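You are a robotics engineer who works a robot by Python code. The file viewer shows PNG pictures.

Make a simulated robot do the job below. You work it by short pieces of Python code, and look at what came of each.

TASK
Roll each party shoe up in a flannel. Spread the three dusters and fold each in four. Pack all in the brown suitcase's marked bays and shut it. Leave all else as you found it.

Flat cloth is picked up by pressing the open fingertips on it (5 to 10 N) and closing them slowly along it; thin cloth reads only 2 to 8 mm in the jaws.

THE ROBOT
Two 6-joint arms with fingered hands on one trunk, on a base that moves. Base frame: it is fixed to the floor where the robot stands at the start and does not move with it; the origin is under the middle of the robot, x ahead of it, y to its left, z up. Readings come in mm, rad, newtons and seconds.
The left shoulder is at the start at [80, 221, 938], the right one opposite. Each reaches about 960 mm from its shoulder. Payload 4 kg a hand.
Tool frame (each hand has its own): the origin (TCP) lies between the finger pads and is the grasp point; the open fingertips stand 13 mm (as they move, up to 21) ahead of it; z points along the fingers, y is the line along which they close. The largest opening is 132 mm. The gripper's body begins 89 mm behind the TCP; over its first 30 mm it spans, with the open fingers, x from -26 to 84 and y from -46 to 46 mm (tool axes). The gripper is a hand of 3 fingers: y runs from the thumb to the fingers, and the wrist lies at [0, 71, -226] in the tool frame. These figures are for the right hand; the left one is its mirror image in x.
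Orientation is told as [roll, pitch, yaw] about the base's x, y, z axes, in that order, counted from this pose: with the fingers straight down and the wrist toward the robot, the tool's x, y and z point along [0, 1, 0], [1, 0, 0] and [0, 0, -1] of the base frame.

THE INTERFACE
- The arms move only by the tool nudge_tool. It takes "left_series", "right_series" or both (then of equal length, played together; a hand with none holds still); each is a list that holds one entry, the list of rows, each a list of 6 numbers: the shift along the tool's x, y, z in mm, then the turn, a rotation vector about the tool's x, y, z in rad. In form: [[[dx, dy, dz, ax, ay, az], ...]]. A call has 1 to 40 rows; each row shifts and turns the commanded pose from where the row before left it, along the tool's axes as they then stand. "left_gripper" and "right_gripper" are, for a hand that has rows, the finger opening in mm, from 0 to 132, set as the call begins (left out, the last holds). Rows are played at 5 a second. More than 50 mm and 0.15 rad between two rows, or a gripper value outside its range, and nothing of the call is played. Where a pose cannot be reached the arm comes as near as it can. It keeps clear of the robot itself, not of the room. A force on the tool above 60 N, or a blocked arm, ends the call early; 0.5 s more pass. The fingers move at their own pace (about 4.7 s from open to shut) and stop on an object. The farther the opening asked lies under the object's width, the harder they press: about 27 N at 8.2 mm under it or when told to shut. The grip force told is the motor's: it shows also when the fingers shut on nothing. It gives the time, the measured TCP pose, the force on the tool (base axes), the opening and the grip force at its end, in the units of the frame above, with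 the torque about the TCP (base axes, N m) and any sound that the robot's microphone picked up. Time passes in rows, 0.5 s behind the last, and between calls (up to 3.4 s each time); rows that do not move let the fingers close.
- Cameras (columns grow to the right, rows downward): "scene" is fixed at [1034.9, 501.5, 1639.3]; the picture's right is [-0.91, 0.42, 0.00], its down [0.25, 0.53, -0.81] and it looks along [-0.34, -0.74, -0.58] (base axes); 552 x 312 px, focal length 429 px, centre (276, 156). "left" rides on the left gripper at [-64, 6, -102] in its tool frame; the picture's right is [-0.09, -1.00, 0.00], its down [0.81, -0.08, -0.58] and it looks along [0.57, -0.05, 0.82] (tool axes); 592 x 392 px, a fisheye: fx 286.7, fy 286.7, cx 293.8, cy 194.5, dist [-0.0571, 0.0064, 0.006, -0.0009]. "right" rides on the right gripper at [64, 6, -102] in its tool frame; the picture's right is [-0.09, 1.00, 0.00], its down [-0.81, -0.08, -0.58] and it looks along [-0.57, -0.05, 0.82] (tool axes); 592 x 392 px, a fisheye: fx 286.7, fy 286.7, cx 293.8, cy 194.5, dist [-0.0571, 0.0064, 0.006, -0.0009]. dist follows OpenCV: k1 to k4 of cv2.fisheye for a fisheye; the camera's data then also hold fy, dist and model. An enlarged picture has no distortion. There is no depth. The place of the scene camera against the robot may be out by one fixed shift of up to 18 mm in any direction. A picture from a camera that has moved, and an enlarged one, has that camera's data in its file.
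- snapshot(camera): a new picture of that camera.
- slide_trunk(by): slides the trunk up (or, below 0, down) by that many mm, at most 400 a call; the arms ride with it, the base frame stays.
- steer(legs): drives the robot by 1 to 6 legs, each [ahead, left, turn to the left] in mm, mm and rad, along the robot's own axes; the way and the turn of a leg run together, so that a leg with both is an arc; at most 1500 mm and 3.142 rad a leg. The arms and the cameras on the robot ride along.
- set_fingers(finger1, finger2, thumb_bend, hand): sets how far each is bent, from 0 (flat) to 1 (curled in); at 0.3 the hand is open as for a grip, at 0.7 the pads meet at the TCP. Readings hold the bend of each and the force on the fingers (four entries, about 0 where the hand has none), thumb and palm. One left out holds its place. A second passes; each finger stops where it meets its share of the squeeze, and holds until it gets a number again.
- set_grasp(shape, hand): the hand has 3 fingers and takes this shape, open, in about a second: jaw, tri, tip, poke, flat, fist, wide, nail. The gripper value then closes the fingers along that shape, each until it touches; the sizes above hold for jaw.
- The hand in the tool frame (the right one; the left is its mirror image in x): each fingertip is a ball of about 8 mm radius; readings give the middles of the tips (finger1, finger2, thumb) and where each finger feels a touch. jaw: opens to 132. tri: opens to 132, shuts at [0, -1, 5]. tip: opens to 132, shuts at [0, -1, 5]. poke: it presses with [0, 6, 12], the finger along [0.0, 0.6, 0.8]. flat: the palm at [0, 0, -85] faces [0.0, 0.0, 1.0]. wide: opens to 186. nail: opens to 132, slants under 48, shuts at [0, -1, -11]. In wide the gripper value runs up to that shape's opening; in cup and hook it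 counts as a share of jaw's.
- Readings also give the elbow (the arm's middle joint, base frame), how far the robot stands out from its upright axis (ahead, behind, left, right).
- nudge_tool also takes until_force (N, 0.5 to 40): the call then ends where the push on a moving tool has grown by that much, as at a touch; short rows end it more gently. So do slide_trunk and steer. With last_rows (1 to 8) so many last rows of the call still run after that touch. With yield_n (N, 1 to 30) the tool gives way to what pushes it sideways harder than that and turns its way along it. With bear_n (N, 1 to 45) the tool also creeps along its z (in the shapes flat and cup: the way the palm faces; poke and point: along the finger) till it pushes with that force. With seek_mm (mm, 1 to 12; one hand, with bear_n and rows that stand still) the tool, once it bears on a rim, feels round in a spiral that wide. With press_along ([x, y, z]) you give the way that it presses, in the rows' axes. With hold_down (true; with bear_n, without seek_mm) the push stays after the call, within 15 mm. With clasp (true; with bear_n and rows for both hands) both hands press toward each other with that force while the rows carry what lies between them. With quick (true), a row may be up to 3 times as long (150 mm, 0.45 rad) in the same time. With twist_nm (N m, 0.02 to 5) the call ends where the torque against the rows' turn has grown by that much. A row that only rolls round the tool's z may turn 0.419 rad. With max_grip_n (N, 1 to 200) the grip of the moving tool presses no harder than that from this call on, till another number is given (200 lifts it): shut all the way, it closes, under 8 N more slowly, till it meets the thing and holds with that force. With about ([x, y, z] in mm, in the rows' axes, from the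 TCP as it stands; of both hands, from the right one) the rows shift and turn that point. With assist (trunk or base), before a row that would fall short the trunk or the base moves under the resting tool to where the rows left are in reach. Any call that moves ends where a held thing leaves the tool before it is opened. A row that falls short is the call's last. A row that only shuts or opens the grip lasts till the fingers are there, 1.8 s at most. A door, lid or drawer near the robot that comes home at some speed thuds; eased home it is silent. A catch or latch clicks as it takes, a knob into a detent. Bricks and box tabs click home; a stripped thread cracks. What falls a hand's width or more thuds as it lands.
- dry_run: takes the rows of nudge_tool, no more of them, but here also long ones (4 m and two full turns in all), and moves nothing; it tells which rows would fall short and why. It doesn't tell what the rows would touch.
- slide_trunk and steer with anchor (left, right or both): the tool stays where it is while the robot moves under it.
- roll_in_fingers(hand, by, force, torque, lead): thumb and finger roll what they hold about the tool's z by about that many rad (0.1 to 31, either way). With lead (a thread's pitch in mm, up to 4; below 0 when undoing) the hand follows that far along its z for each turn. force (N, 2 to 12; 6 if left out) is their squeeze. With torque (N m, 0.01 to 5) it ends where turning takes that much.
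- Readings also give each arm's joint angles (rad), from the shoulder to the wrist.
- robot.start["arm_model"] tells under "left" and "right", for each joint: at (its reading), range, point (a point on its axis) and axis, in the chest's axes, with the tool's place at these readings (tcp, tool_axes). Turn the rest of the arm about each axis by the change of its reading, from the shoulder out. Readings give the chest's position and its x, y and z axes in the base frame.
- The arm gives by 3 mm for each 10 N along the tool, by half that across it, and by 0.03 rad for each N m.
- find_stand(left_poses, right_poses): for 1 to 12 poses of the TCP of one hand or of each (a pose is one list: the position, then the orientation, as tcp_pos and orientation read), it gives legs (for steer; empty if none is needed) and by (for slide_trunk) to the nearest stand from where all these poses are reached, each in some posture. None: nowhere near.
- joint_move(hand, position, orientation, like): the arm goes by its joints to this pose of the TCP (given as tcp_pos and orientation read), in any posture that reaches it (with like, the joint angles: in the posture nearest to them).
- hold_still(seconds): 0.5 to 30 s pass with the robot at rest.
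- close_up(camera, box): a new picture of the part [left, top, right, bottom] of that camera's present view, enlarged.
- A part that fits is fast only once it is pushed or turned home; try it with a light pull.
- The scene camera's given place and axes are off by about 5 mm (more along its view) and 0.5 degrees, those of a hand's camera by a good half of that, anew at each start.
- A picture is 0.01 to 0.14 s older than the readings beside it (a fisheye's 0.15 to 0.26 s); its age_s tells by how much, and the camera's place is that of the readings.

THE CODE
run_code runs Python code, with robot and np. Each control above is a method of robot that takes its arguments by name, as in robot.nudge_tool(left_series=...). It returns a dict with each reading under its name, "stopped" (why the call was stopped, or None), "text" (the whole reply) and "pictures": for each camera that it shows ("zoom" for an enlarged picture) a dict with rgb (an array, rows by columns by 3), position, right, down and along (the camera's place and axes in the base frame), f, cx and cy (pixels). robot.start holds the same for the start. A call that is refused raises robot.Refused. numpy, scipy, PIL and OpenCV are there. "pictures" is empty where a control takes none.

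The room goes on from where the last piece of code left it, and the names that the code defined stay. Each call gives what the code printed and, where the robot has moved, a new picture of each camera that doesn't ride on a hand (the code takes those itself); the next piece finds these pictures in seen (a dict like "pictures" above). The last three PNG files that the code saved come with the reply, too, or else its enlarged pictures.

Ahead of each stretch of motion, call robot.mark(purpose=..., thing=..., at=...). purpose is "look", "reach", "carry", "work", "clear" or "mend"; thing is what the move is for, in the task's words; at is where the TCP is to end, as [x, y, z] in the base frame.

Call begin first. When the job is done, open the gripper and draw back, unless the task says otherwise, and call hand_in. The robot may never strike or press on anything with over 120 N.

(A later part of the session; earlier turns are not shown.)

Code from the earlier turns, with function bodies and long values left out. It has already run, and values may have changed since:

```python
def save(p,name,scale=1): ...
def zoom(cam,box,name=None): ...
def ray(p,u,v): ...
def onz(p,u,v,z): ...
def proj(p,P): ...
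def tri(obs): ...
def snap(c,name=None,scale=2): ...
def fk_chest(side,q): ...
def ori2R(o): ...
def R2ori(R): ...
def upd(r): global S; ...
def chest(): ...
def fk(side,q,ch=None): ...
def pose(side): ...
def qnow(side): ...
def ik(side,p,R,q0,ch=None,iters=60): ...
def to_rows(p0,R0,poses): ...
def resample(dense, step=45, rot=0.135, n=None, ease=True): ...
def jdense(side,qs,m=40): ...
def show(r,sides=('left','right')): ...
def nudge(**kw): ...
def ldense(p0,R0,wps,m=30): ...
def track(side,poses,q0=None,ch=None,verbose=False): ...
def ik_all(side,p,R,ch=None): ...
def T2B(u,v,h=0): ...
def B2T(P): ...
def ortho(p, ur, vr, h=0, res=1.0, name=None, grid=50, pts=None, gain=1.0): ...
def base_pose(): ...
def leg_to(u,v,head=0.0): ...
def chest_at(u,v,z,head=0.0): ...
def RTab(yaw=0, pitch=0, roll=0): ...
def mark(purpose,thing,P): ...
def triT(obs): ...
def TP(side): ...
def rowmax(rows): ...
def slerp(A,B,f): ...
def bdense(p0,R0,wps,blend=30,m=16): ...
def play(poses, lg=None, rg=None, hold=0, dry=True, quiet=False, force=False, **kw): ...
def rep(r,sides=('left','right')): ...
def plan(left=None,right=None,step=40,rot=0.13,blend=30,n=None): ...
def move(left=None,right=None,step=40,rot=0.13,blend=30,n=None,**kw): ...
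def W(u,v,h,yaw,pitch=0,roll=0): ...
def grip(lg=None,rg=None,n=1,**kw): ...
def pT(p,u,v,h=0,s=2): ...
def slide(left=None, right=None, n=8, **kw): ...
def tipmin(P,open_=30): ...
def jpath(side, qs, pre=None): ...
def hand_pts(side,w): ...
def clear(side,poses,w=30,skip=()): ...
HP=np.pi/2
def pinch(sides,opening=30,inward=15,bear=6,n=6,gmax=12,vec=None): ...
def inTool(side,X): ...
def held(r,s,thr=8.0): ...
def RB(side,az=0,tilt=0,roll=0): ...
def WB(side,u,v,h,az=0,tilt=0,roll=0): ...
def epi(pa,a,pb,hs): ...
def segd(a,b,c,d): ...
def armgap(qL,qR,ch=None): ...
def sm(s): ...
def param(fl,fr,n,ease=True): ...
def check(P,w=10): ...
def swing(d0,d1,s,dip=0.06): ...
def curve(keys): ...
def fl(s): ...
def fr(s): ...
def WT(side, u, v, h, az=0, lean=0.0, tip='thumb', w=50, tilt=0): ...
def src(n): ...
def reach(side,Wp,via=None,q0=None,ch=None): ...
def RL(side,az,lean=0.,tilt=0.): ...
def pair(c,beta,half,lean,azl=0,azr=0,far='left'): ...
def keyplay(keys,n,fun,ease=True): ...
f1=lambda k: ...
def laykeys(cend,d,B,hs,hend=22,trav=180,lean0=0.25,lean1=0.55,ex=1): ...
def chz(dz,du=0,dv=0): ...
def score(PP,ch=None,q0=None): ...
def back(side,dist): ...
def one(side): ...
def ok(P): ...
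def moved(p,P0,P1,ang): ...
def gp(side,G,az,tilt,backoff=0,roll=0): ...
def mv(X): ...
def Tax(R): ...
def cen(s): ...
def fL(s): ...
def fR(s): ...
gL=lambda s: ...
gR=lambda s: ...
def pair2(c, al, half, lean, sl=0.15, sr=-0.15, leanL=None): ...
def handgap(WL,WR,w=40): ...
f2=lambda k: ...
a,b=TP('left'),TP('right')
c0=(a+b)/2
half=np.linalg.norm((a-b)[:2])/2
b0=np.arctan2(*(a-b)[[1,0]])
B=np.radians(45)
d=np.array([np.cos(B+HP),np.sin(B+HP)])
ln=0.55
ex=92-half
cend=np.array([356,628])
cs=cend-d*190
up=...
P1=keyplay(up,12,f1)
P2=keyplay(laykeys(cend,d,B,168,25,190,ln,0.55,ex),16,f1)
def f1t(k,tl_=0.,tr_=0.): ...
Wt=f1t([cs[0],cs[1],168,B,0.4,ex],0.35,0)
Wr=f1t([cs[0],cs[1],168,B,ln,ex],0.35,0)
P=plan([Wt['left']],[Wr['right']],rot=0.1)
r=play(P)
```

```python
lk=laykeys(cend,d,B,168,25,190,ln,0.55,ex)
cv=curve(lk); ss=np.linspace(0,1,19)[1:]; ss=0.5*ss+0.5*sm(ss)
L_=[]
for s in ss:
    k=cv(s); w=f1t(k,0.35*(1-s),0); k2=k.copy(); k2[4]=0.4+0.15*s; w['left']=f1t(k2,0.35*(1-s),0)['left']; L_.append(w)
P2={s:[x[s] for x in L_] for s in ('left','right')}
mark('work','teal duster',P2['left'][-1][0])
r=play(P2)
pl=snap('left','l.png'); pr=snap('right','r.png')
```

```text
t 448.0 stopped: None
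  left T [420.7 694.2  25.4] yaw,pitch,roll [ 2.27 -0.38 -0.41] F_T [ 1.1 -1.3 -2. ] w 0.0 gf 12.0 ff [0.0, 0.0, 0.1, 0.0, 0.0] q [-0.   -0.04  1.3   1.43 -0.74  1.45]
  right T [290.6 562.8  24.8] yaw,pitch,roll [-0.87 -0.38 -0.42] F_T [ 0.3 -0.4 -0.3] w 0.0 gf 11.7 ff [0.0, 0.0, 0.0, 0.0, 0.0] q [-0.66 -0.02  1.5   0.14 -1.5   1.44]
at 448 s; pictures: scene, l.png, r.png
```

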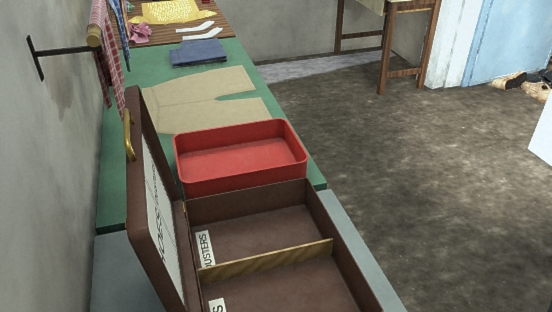

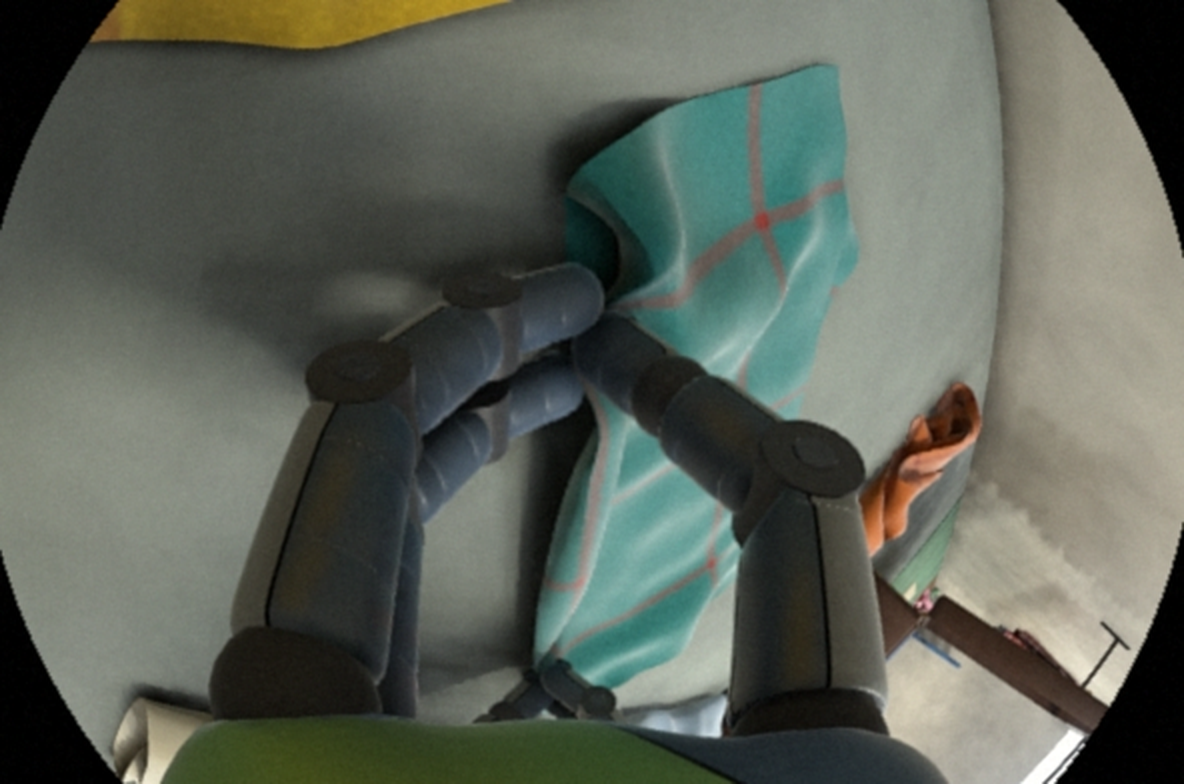

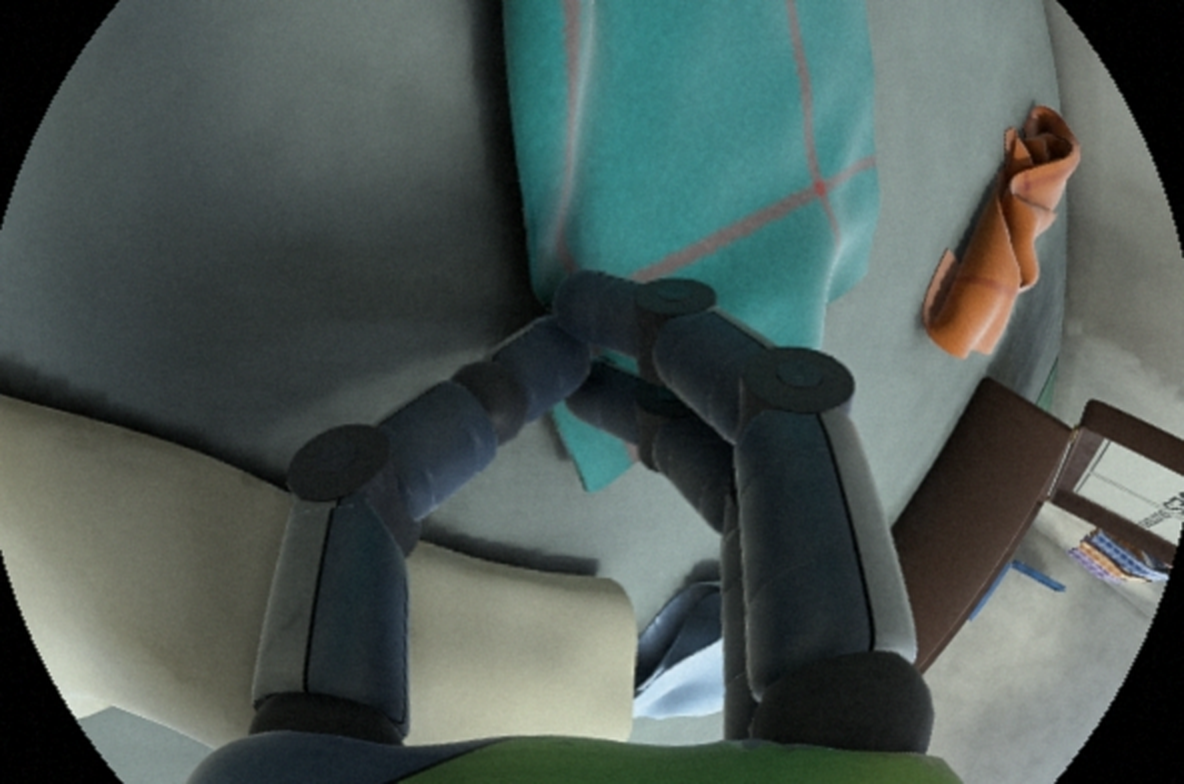

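```python
al=np.radians(-45)
L=[back('left',55),WB('left',370,720,140,0.1,0.3),WB('left',345,665,150,al,0.4)]
Rr=[back('right',55),WB('right',340,560,130,0.1,0.2),WB('right',445,520,140,al,0.15)]
P=plan(L,Rr,step=30)
for s in P: P[s]=[pose(s)]*3+P[s]
check(P,30); print(min(handgap(x,y,30) for x,y in zip(P['left'],P['right'])))
mark('clear','teal duster',P['right'][-1][0])
r=play(P,lg=30,rg=30)
pl=snap('left','l.png'); pr=snap('right','r.png')
ortho(pr,(200,620),(380,800),res=0.6,h=3,name='o1.png')
```

```text
left ik 0.0 end q [-0.12 -0.    1.78  0.81 -1.88  0.97] {} rowmax [28.565  0.124]
right ik 0.0 end q [-0.27  0.13  1.64  0.25 -1.1   2.53] {} rowmax [28.501  0.125]
armgap 155.0
every row is in reach
27.2
t 453.0 stopped: None
  left T [345.4 665.  151.1] yaw,pitch,roll [ 0.75 -0.27 -0.29] F_T [ 1.5  0.8 -1.5] w 31.5 gf 0.0 ff [0.0, 0.1, 0.0, 0.0, 0.0] q [-0.12 -0.    1.79  0.81 -1.89  0.99]
  right T [445.8 520.2 140.3] yaw,pitch,roll [-2.36 -0.11 -0.1 ] F_T [-0.3 -0.2 -0.1] w 29.2 gf 0.0 ff [0.1, 0.1, 0.1, 0.0, 0.0] q [-0.27  0.13  1.65  0.25 -1.1   2.53]
at 453 s; pictures: scene, l.png, r.png, o1.png
```

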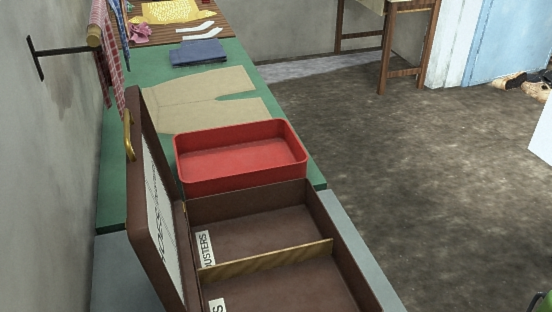

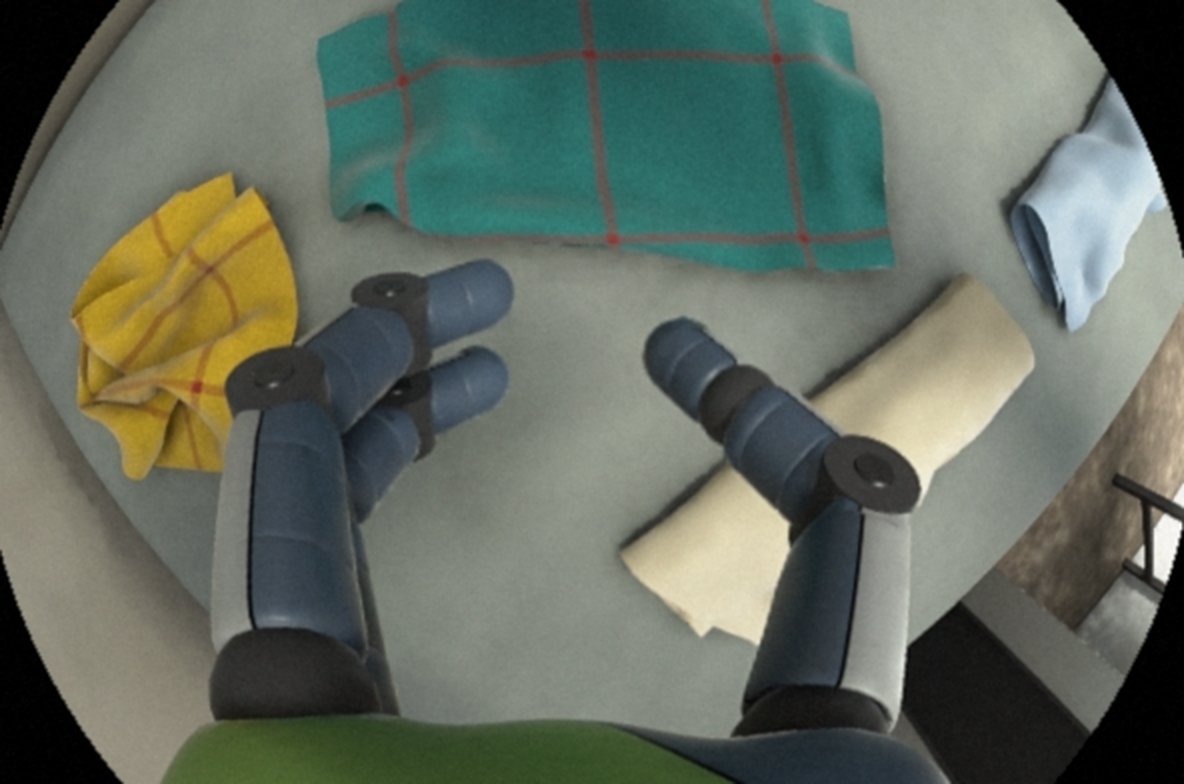

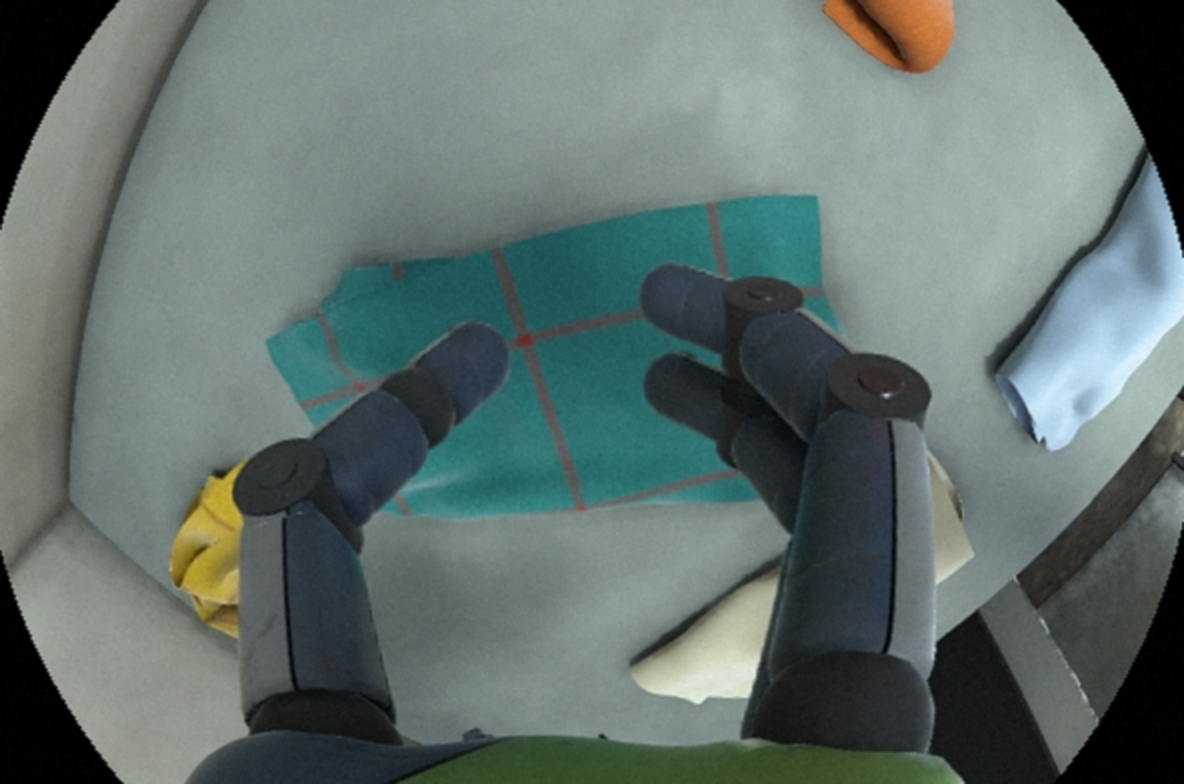

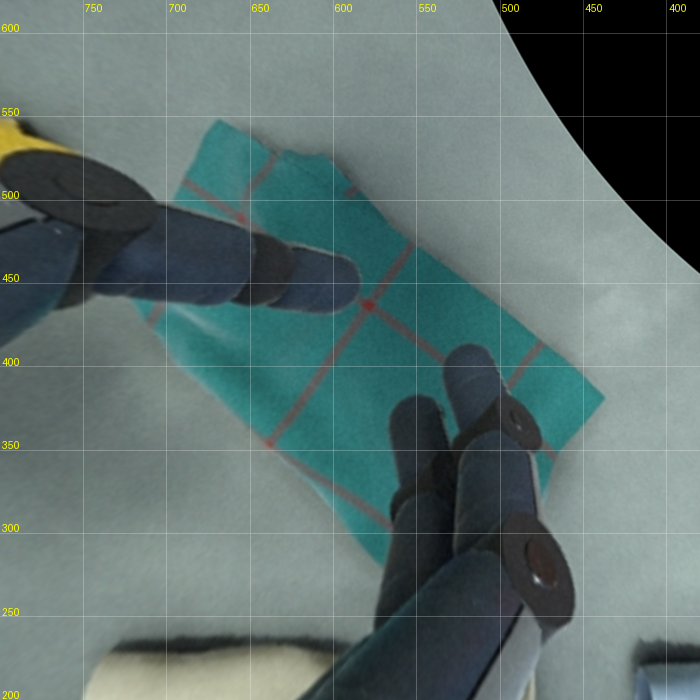

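```python
z1=zoom('right',[320,80,450,210],'z1.png'); z2=zoom('right',[120,110,260,270],'z2.png'); z3=zoom('left',[340,0,470,150],'z3.png')
```

```text
at 453 s; pictures: z1.png, z2.png, z3.png
```

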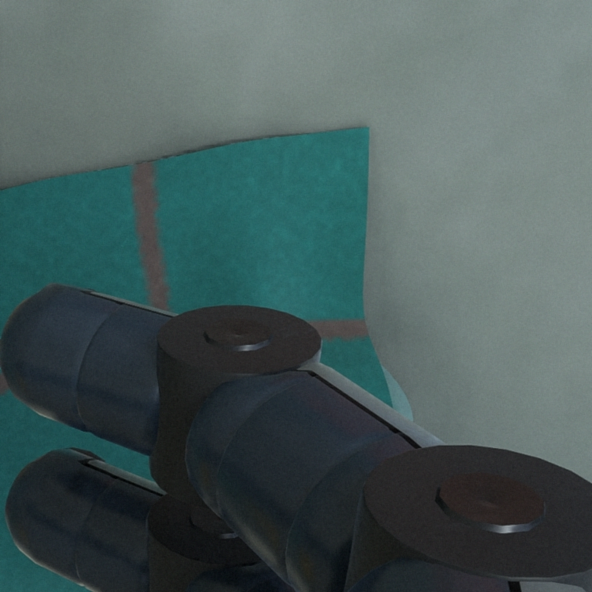

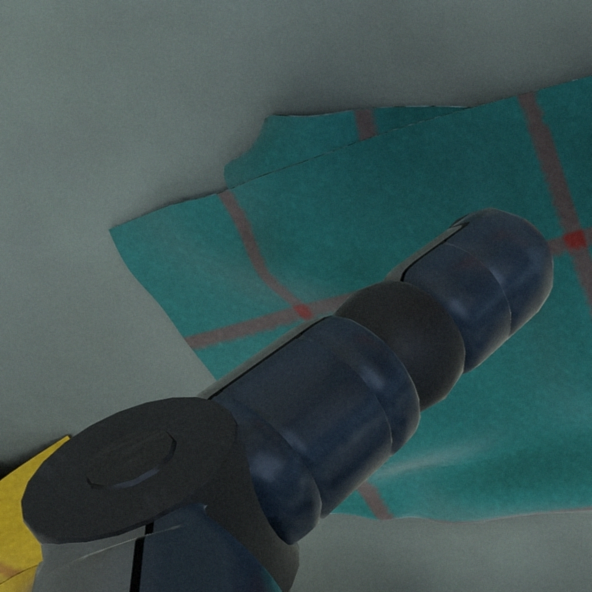

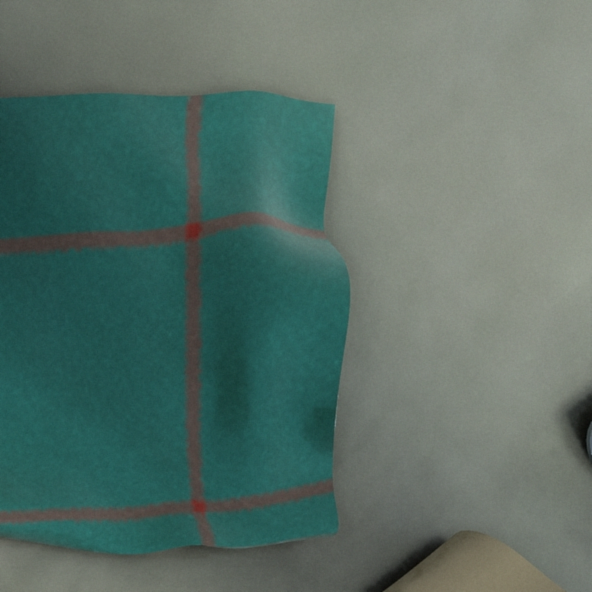

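```python
def zT(z,x,y,h=2): return pT(z,x,y,h=h,s=1).round(1)
print('Cn',zT(z1,369,127),zT(z3,334,104),'open stripe',zT(z1,143,162),zT(z3,197,97),'side stripe',zT(z1,366,330,5),zT(z3,324,236,5))
print('Cf',zT(z2,110,230),pT(pl,318,40,h=2).round(1),'open stripe',zT(z2,226,191),pT(pl,392,13,h=2).round(1),'side stripe',zT(z2,191,342),pT(pl,327,103,h=2).round(1),'bottom edge',zT(z2,226,186))
```

```text
Cn [380.9 436.4   2. ] [382.1 438.5   2. ] open stripe [414.7 474.5   2. ] [414.5 475.6   2. ] side stripe [345.6 467.2   5. ] [349.4 465.7   5. ]
Cf [549.  669.9   2. ] [548.2 672.7   2. ] open stripe [527.1 635.    2. ] [528.1 635.1   2. ] side stripe [512.  690.2   2. ] [511.8 690.8   2. ] bottom edge [527.9 633.6   2. ]
at 453 s; pictures: none, as the robot has not moved
```

```python
Cf=np.array([548.6,671.3]); gl=Cf+19*np.array([-0.5,-0.865])+32*np.array([-0.89,0.455]); print(gl)
aLf=np.radians(52); aRn=np.radians(-41)
L=[WB('left',440,700,140,0.1,0.25),WB('left',gl[0]-5,gl[1]+3,60,aLf,0.03),WB('left',*gl,17,aLf)]
Rr=[WB('right',395,480,70,aRn,0.03),WB('right',387.4,477.5,17,aRn)]
P=plan(L,Rr,step=30); check(P,32); print(min(handgap(x,y,32) for x,y in zip(P['left'],P['right'])))
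mark('mend','teal duster',P['left'][-1][0])
r=play(P,lg=32,rg=33)
pl=snap('left','l.png'); pr=snap('right','r.png')
```

```text
[510.62  669.425]
left ik 0.1 end q [-0.21  0.43  0.85  0.45 -0.69  2.43] {} rowmax [28.51   0.124]
right ik 0.1 end q [-0.11  0.04  1.4   0.56 -0.96  2.19] {} rowmax [9.831 0.014]
armgap 174.0
every row is in reach
83.6
t 456.8 stopped: None
  left T [510.5 669.   16.8] yaw,pitch,roll [2.48 0.   0.  ] F_T [ 1.  -0.4 -1.2] w 32.6 gf 0.0 ff [0.1, 0.0, 0.0, 0.0, 0.0] q [-0.22  0.42  0.87  0.44 -0.7   2.44]
  right T [386.6 477.1  17. ] yaw,pitch,roll [-2.29 -0.   -0.  ] F_T [-0.1 -0.1  0.4] w 32.1 gf 0.0 ff [0.0, 0.0, 0.0, 0.0, 0.0] q [-0.12  0.03  1.41  0.55 -0.96  2.19]
at 457 s; pictures: scene, l.png, r.png
```

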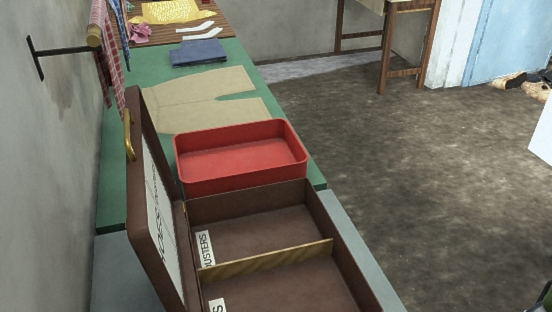

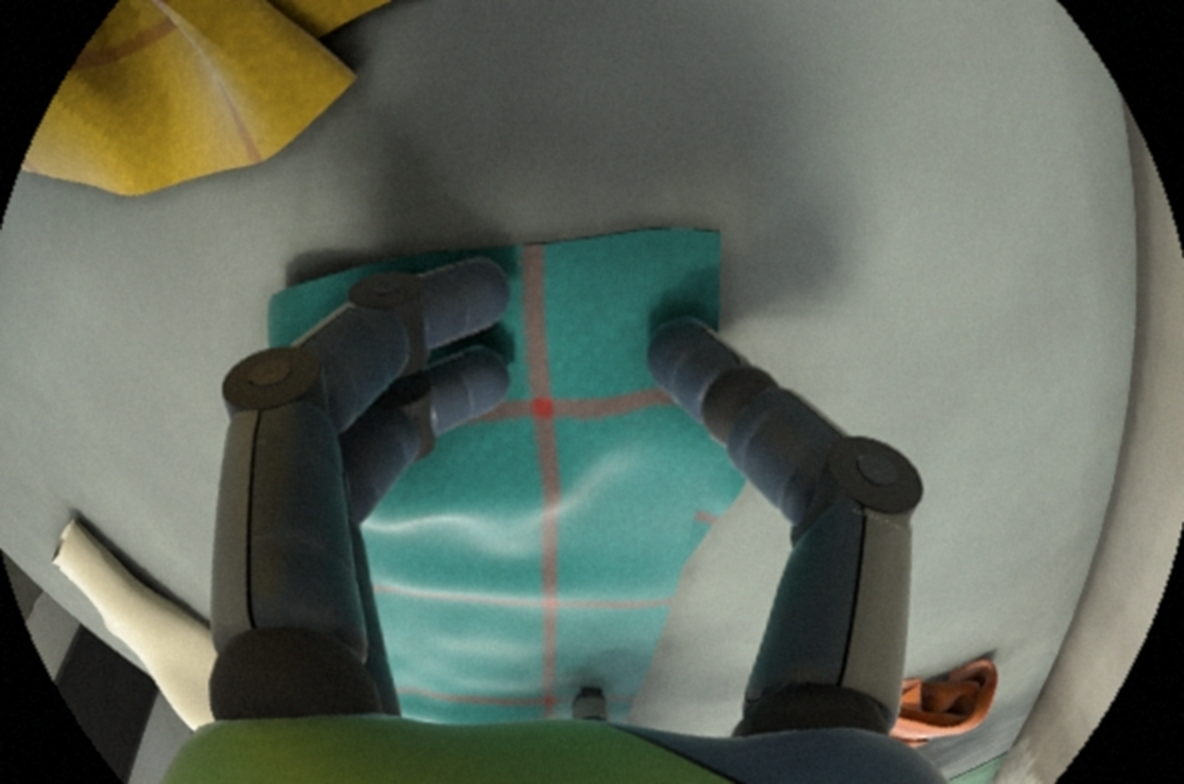

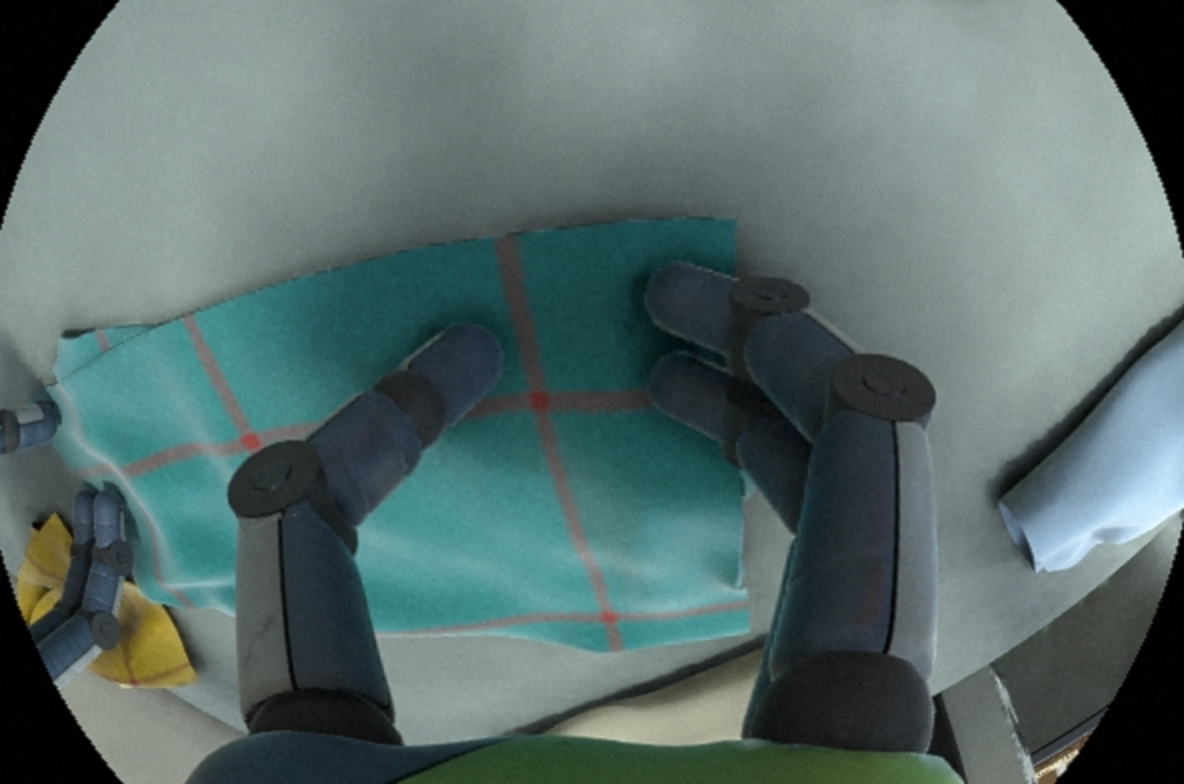

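```python
mark('mend','teal duster',T2B(500,678,15))
r=pinch(['left','right'],opening=32,bear=7,gmax=12,vec={'left':(0,14),'right':(3,-18)})
print(held(r,'left'),held(r,'right'))
pl=snap('left','l.png'); pr=snap('right','r.png')
```

```text
t 461.0 stopped: None
  left T [501.6 677.   15.2] yaw,pitch,roll [ 2.48 -0.    0.  ] F_T [ 1.4 -0.8  4.5] w 0.0 gf 11.5 ff [0.0, 0.0, 0.0, 0.1, 0.0] q [-0.2   0.39  0.92  0.45 -0.71  2.43]
  right T [401.6 489.1  16.2] yaw,pitch,roll [-2.29  0.    0.  ] F_T [ 0.2 -0.7  6. ] w 0.0 gf 11.9 ff [0.0, 0.0, 0.0, 0.1, 0.0] q [-0.14  0.08  1.35  0.55 -0.94  2.21]
  > left_mean force: [0.75, -0.64, 6.58]
  > right_mean force: [-1.0, -0.94, 8.09]
  left [[-11.7, 2.8, 4.8], [11.8, 5.1, 4.3], [0.0, -10.0, 3.6]]
  right [[11.7, 6.2, 4.5], [-11.5, 6.8, 5.7], [0.5, -6.3, 4.0]]
True True
at 461 s; pictures: scene, l.png, r.png
```

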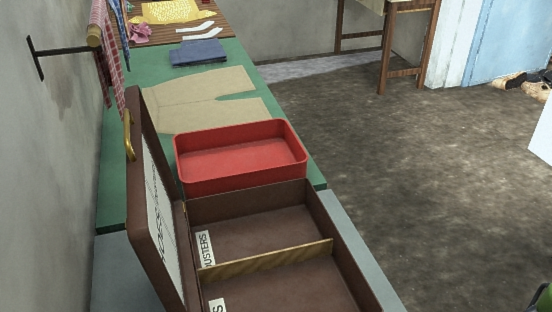

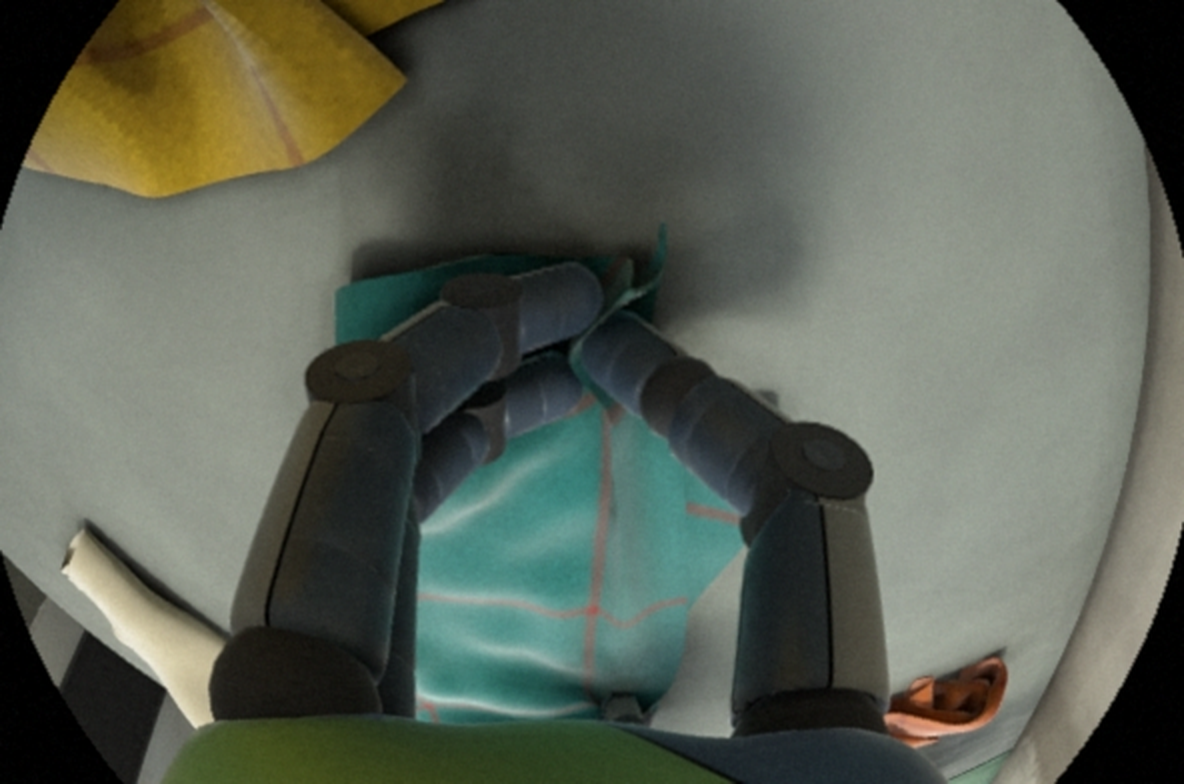

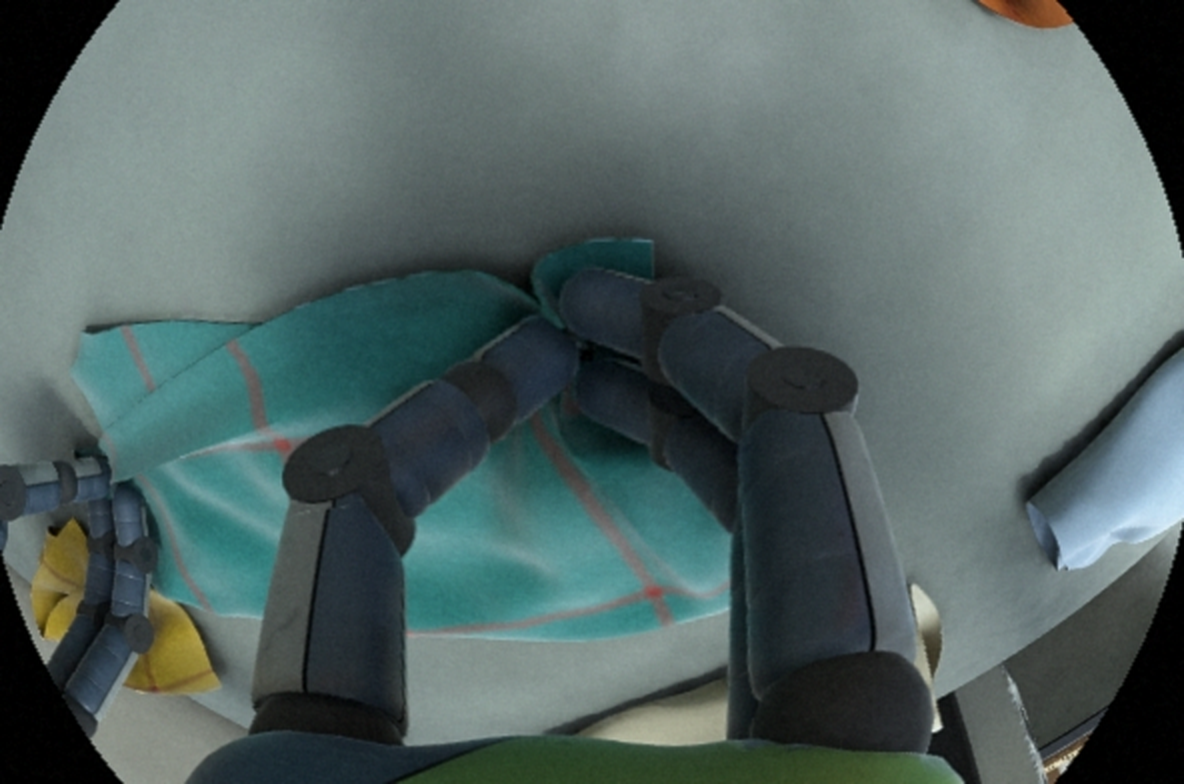

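```python
a,b=TP('left'),TP('right'); c0=(a+b)/2; half=np.linalg.norm((a-b)[:2])/2; b0=np.arctan2(*(a-b)[[1,0]]); print(c0,half,np.degrees(b0))
def f3(k):
    # k: u,v,h,beta,leanL,tiltR,extra half
    c=np.array(k[:3]); be=k[3]; e=np.array([np.cos(be),np.sin(be),0.]); hf=half+k[6]; dl=be-b0
    return {'left':(T2B(*(c+hf*e)),RL('left',aLf+dl,k[4])),'right':(T2B(*(c-hf*e)),RB('right',aRn+dl,k[5]))}
keys=[[c0[0],c0[1],c0[2],b0,0,0,0],[445,588,55,b0-0.02,0.05,0.12,0],[420,600,115,b0-0.06,0.12,0.35,1],[395,612,150,b0-0.1,0.2,0.5,1]]
P=keyplay(keys,12,f3); check(P,2)
mark('mend','teal duster',P['left'][-1][0])
r=play(P); print(held(r,'left'),held(r,'right'))
pl=snap('left','l.png'); pr=snap('right','r.png')
```

```text
[451.6  583.05  15.7 ] 106.42651220443146 61.97818224934687
left ik 0.1 end q [-0.1   0.1   1.66  0.59 -1.06  2.37] {} rowmax [15.451  0.025]
right ik 0.0 end q [-0.6  -0.2   1.95 -0.32 -0.98  2.88] {} rowmax [16.343  0.057]
armgap 213.0
every row is in reach
t 464.1 stopped: None
  left T [453.6 702.4 147.1] yaw,pitch,roll [ 2.37 -0.14 -0.14] F_T [ 1.5 -0.5 -2.1] w 0.0 gf 12.1 ff [0.0, 0.0, 0.0, 0.0, 0.1] q [-0.09  0.09  1.66  0.6  -1.06  2.37]
  right T [334.6 522.9 146.9] yaw,pitch,roll [-2.45 -0.33 -0.38] F_T [ 0.1 -0.3 -0.9] w 0.0 gf 12.1 ff [0.0, 0.0, 0.1, 0.1, 0.0] q [-0.61 -0.2   1.95 -0.33 -0.97  2.88]
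True True
at 464 s; pictures: scene, l.png, r.png
```

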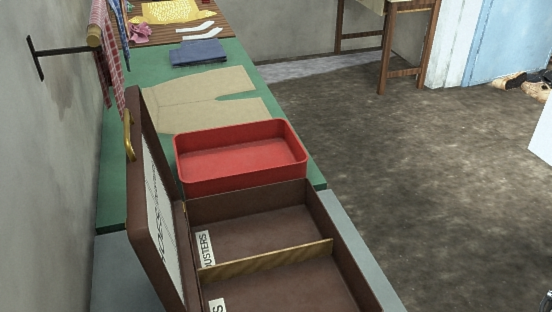

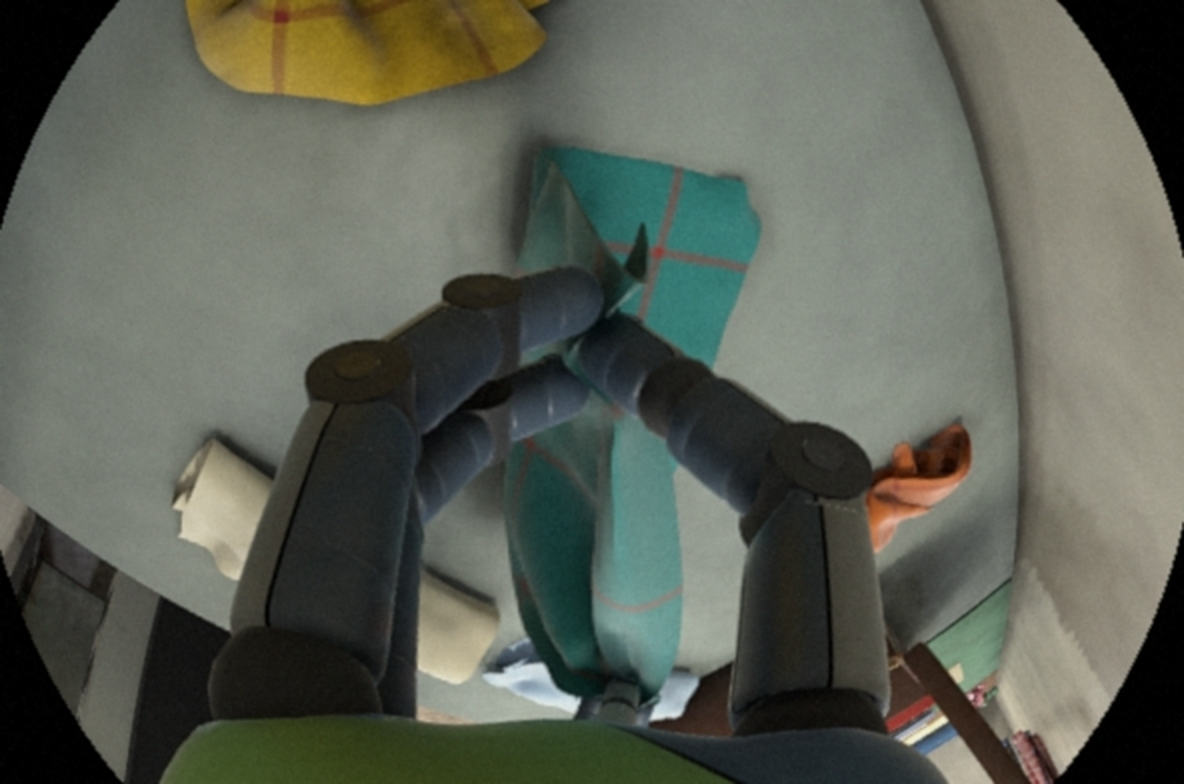

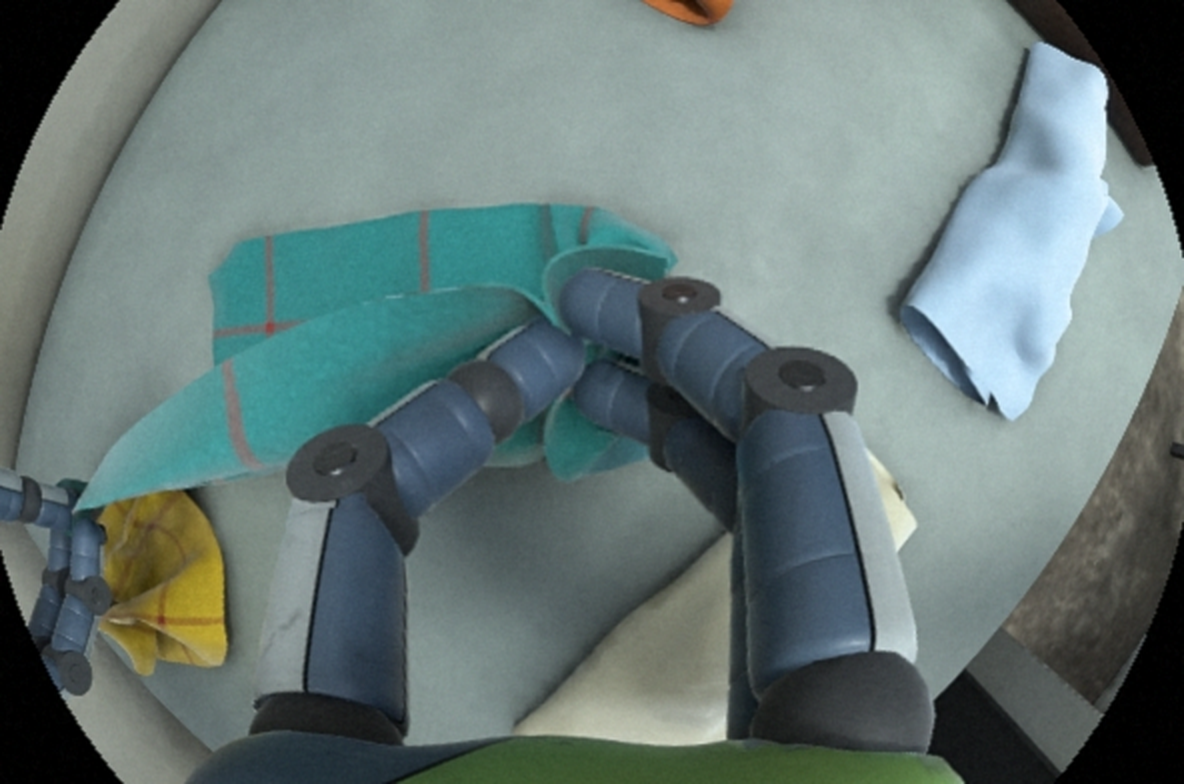

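```python
ortho(pr,(250,600),(400,750),res=0.5,h=2,name='o1.png'); z1=zoom('right',[240,80,360,180],'z1.png'); z2=zoom('left',[250,60,400,200],'z2.png')
```

```text
at 464 s; pictures: o1.png, z1.png, z2.png
```

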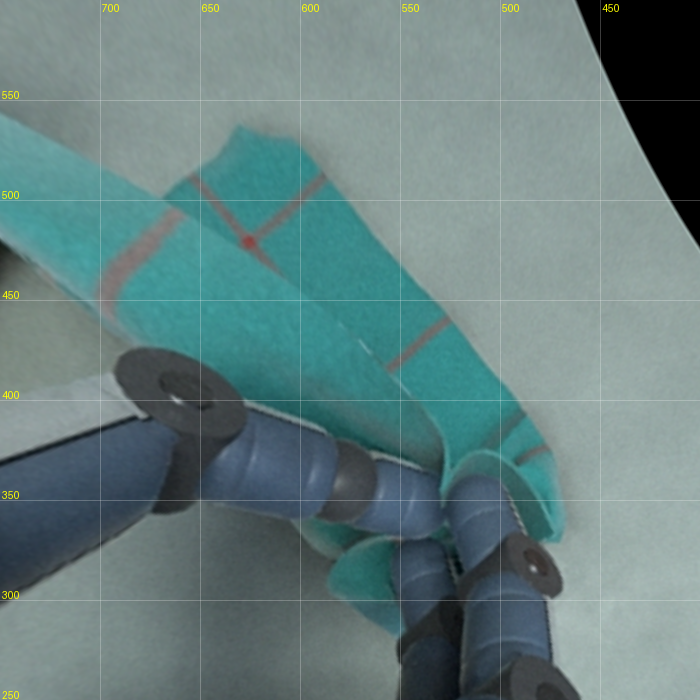

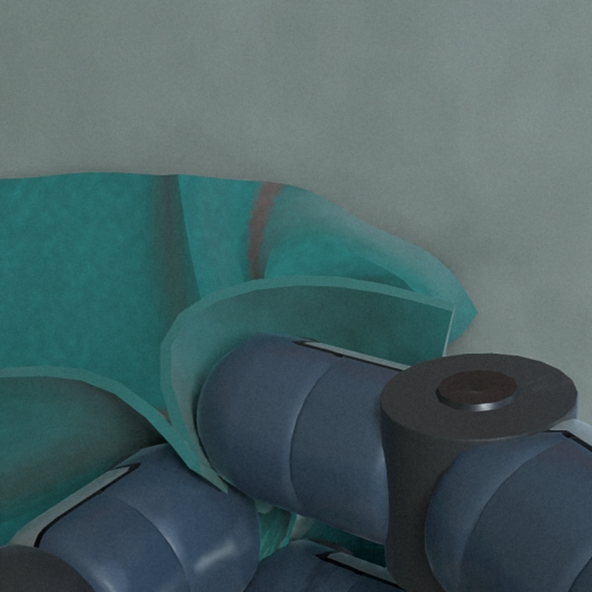

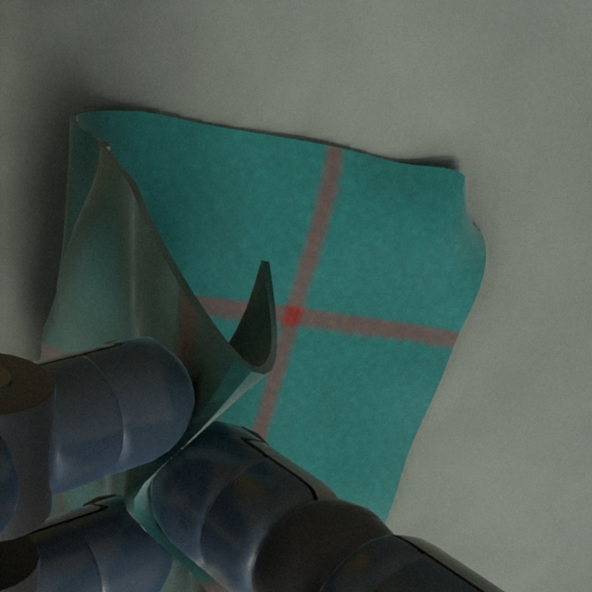

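```python
def f4(k):
    # k: u,v,h,beta,leanL,tiltR,extra half, azL, azR
    c=np.array(k[:3]); be=k[3]; e=np.array([np.cos(be),np.sin(be),0.]); hf=half+k[6]
    return {'left':(T2B(*(c+hf*e)),RL('left',k[7],k[4])),'right':(T2B(*(c-hf*e)),RB('right',k[8],k[5]))}
B=b0-0.1; d=np.array([np.cos(B+HP),np.sin(B+HP)])
k0=[394,612.6,147,B,0.2,0.5,1,aLf-0.1,aRn-0.1]
keys=[k0,[415,590,220,B,0.25,0.6,2,aLf-0.1,np.radians(-38)],[460,535,290,B,0.3,0.75,3,aLf-0.1,np.radians(-33)],[492,505,292,B,0.3,0.75,3,aLf-0.1,np.radians(-33)]]
P=keyplay(keys,14,f4); check(P,2)
mark('mend','teal duster',P['left'][-1][0])
r=play(P,hold=2); print(held(r,'left'),held(r,'right'))
pl=snap('left','l.png'); pr=snap('right','r.png')
```

```text
left ik 0.1 end q [-0.26  0.43  1.58  0.47 -1.12  2.64] {} rowmax [22.216  0.013]
right ik 0.0 end q [-0.19 -0.11  2.19  0.11 -1.11  2.05] {} rowmax [22.318  0.045]
armgap 215.0
every row is in reach
t 467.7 stopped: None
  left T [553.  594.8 291.5] yaw,pitch,roll [ 2.35 -0.21 -0.21] F_T [ 1.1 -1.3 -2. ] w 0.0 gf 11.7 ff [0.0, 0.0, 0.0, 0.0, 0.0] q [-0.26  0.43  1.59  0.46 -1.13  2.64]
  right T [431.4 412.7 292.3] yaw,pitch,roll [-2.3  -0.61 -0.47] F_T [ 0.1  0.1 -0.8] w 0.0 gf 12.2 ff [0.1, 0.0, 0.1, 0.0, 0.0] q [-0.19 -0.12  2.21  0.11 -1.12  2.05]
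  > left_mean force: [1.03, -1.25, -1.91]
  > right_mean force: [-0.04, -0.22, -1.0]
True True
at 469 s; pictures: scene, l.png, r.png
```

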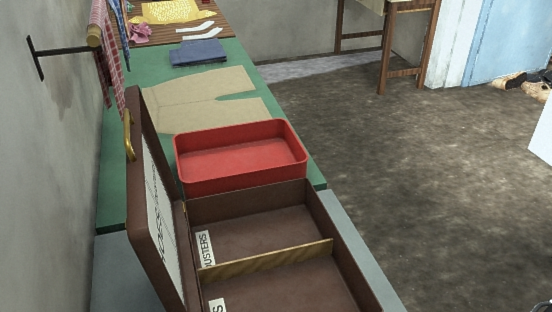

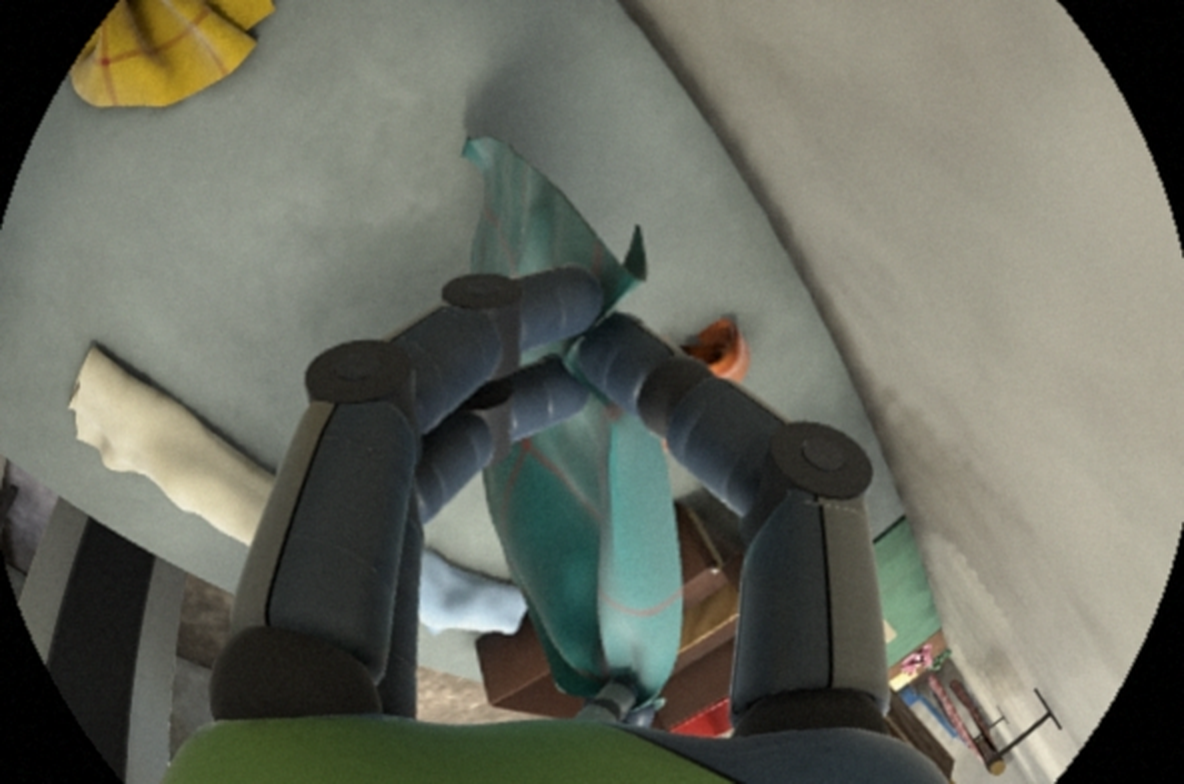

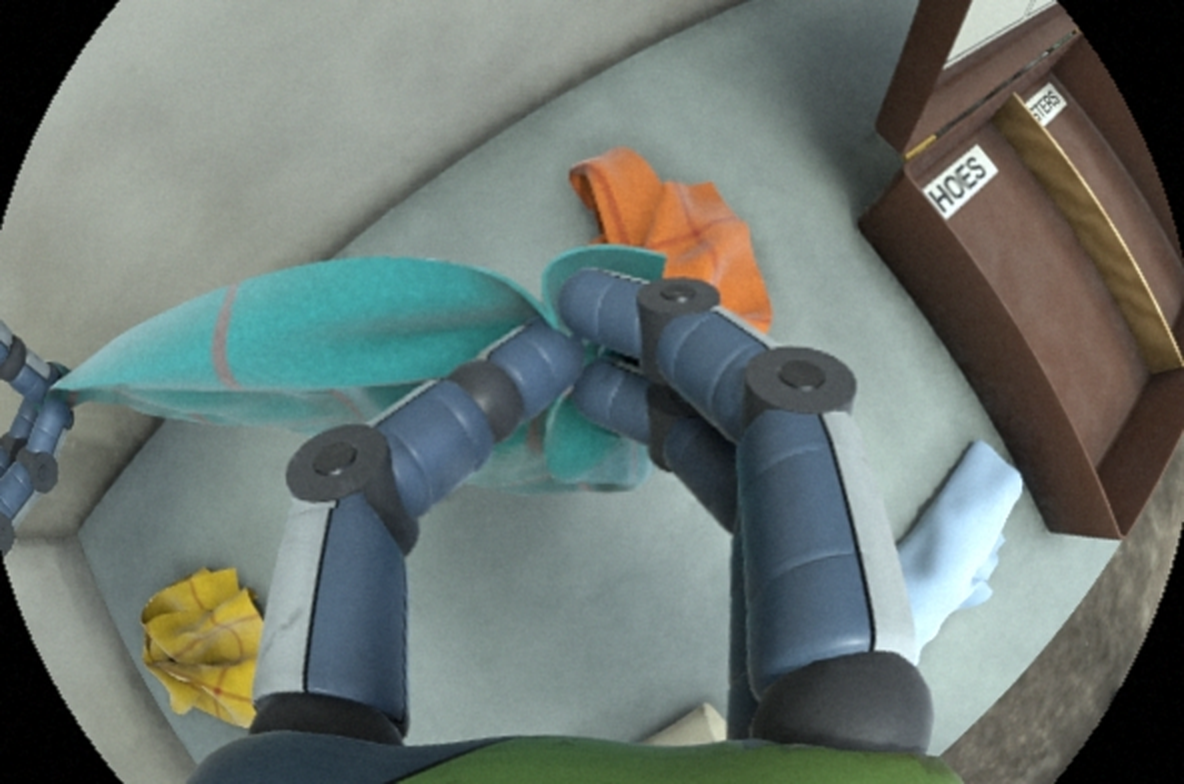

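```python
azl_=aLf-0.1; azr_=np.radians(-33)
keys=[[492,505,292,B,0.3,0.75,3,azl_,azr_],[470,520,274,B,0.3,0.72,3,azl_,azr_],[405,563,212,B,0.3,0.6,3,azl_,azr_],[352,599,160,B,0.25,0.5,3,azl_,azr_],[325,617,138,B,0.25,0.45,3,azl_,azr_]]
P=keyplay(keys,16,f4); check(P,2)
mark('work','teal duster',P['left'][-1][0])
r=play(P); print(held(r,'left'),held(r,'right'))
pl=snap('left','l.png'); pr=snap('right','r.png'); ortho(pr,(250,600),(400,750),res=0.5,h=2,name='o1.png')
```

```text
left ik 0.1 end q [-0.08 -0.11  1.84  0.65 -1.01  2.32] {} rowmax [19.754  0.017]
right ik 0.1 end q [-0.65 -0.4   2.09 -0.12 -0.89  2.67] {} rowmax [19.754  0.025]
armgap 219.0
every row is in reach
t 473.1 stopped: None
  left T [385.8 707.8 137.1] yaw,pitch,roll [ 2.36 -0.18 -0.17] F_T [ 0.8 -1.1 -1.4] w 0.0 gf 11.8 ff [0.0, 0.1, 0.0, 0.0, 0.1] q [-0.08 -0.12  1.84  0.65 -1.01  2.31]
  right T [264.5 527.4 137.2] yaw,pitch,roll [-2.2  -0.38 -0.26] F_T [-0.1 -0.1 -0.4] w 0.0 gf 11.5 ff [0.0, 0.0, 0.0, 0.0, 0.0] q [-0.66 -0.4   2.08 -0.14 -0.88  2.68]
True True
at 473 s; pictures: scene, l.png, r.png, o1.png
```

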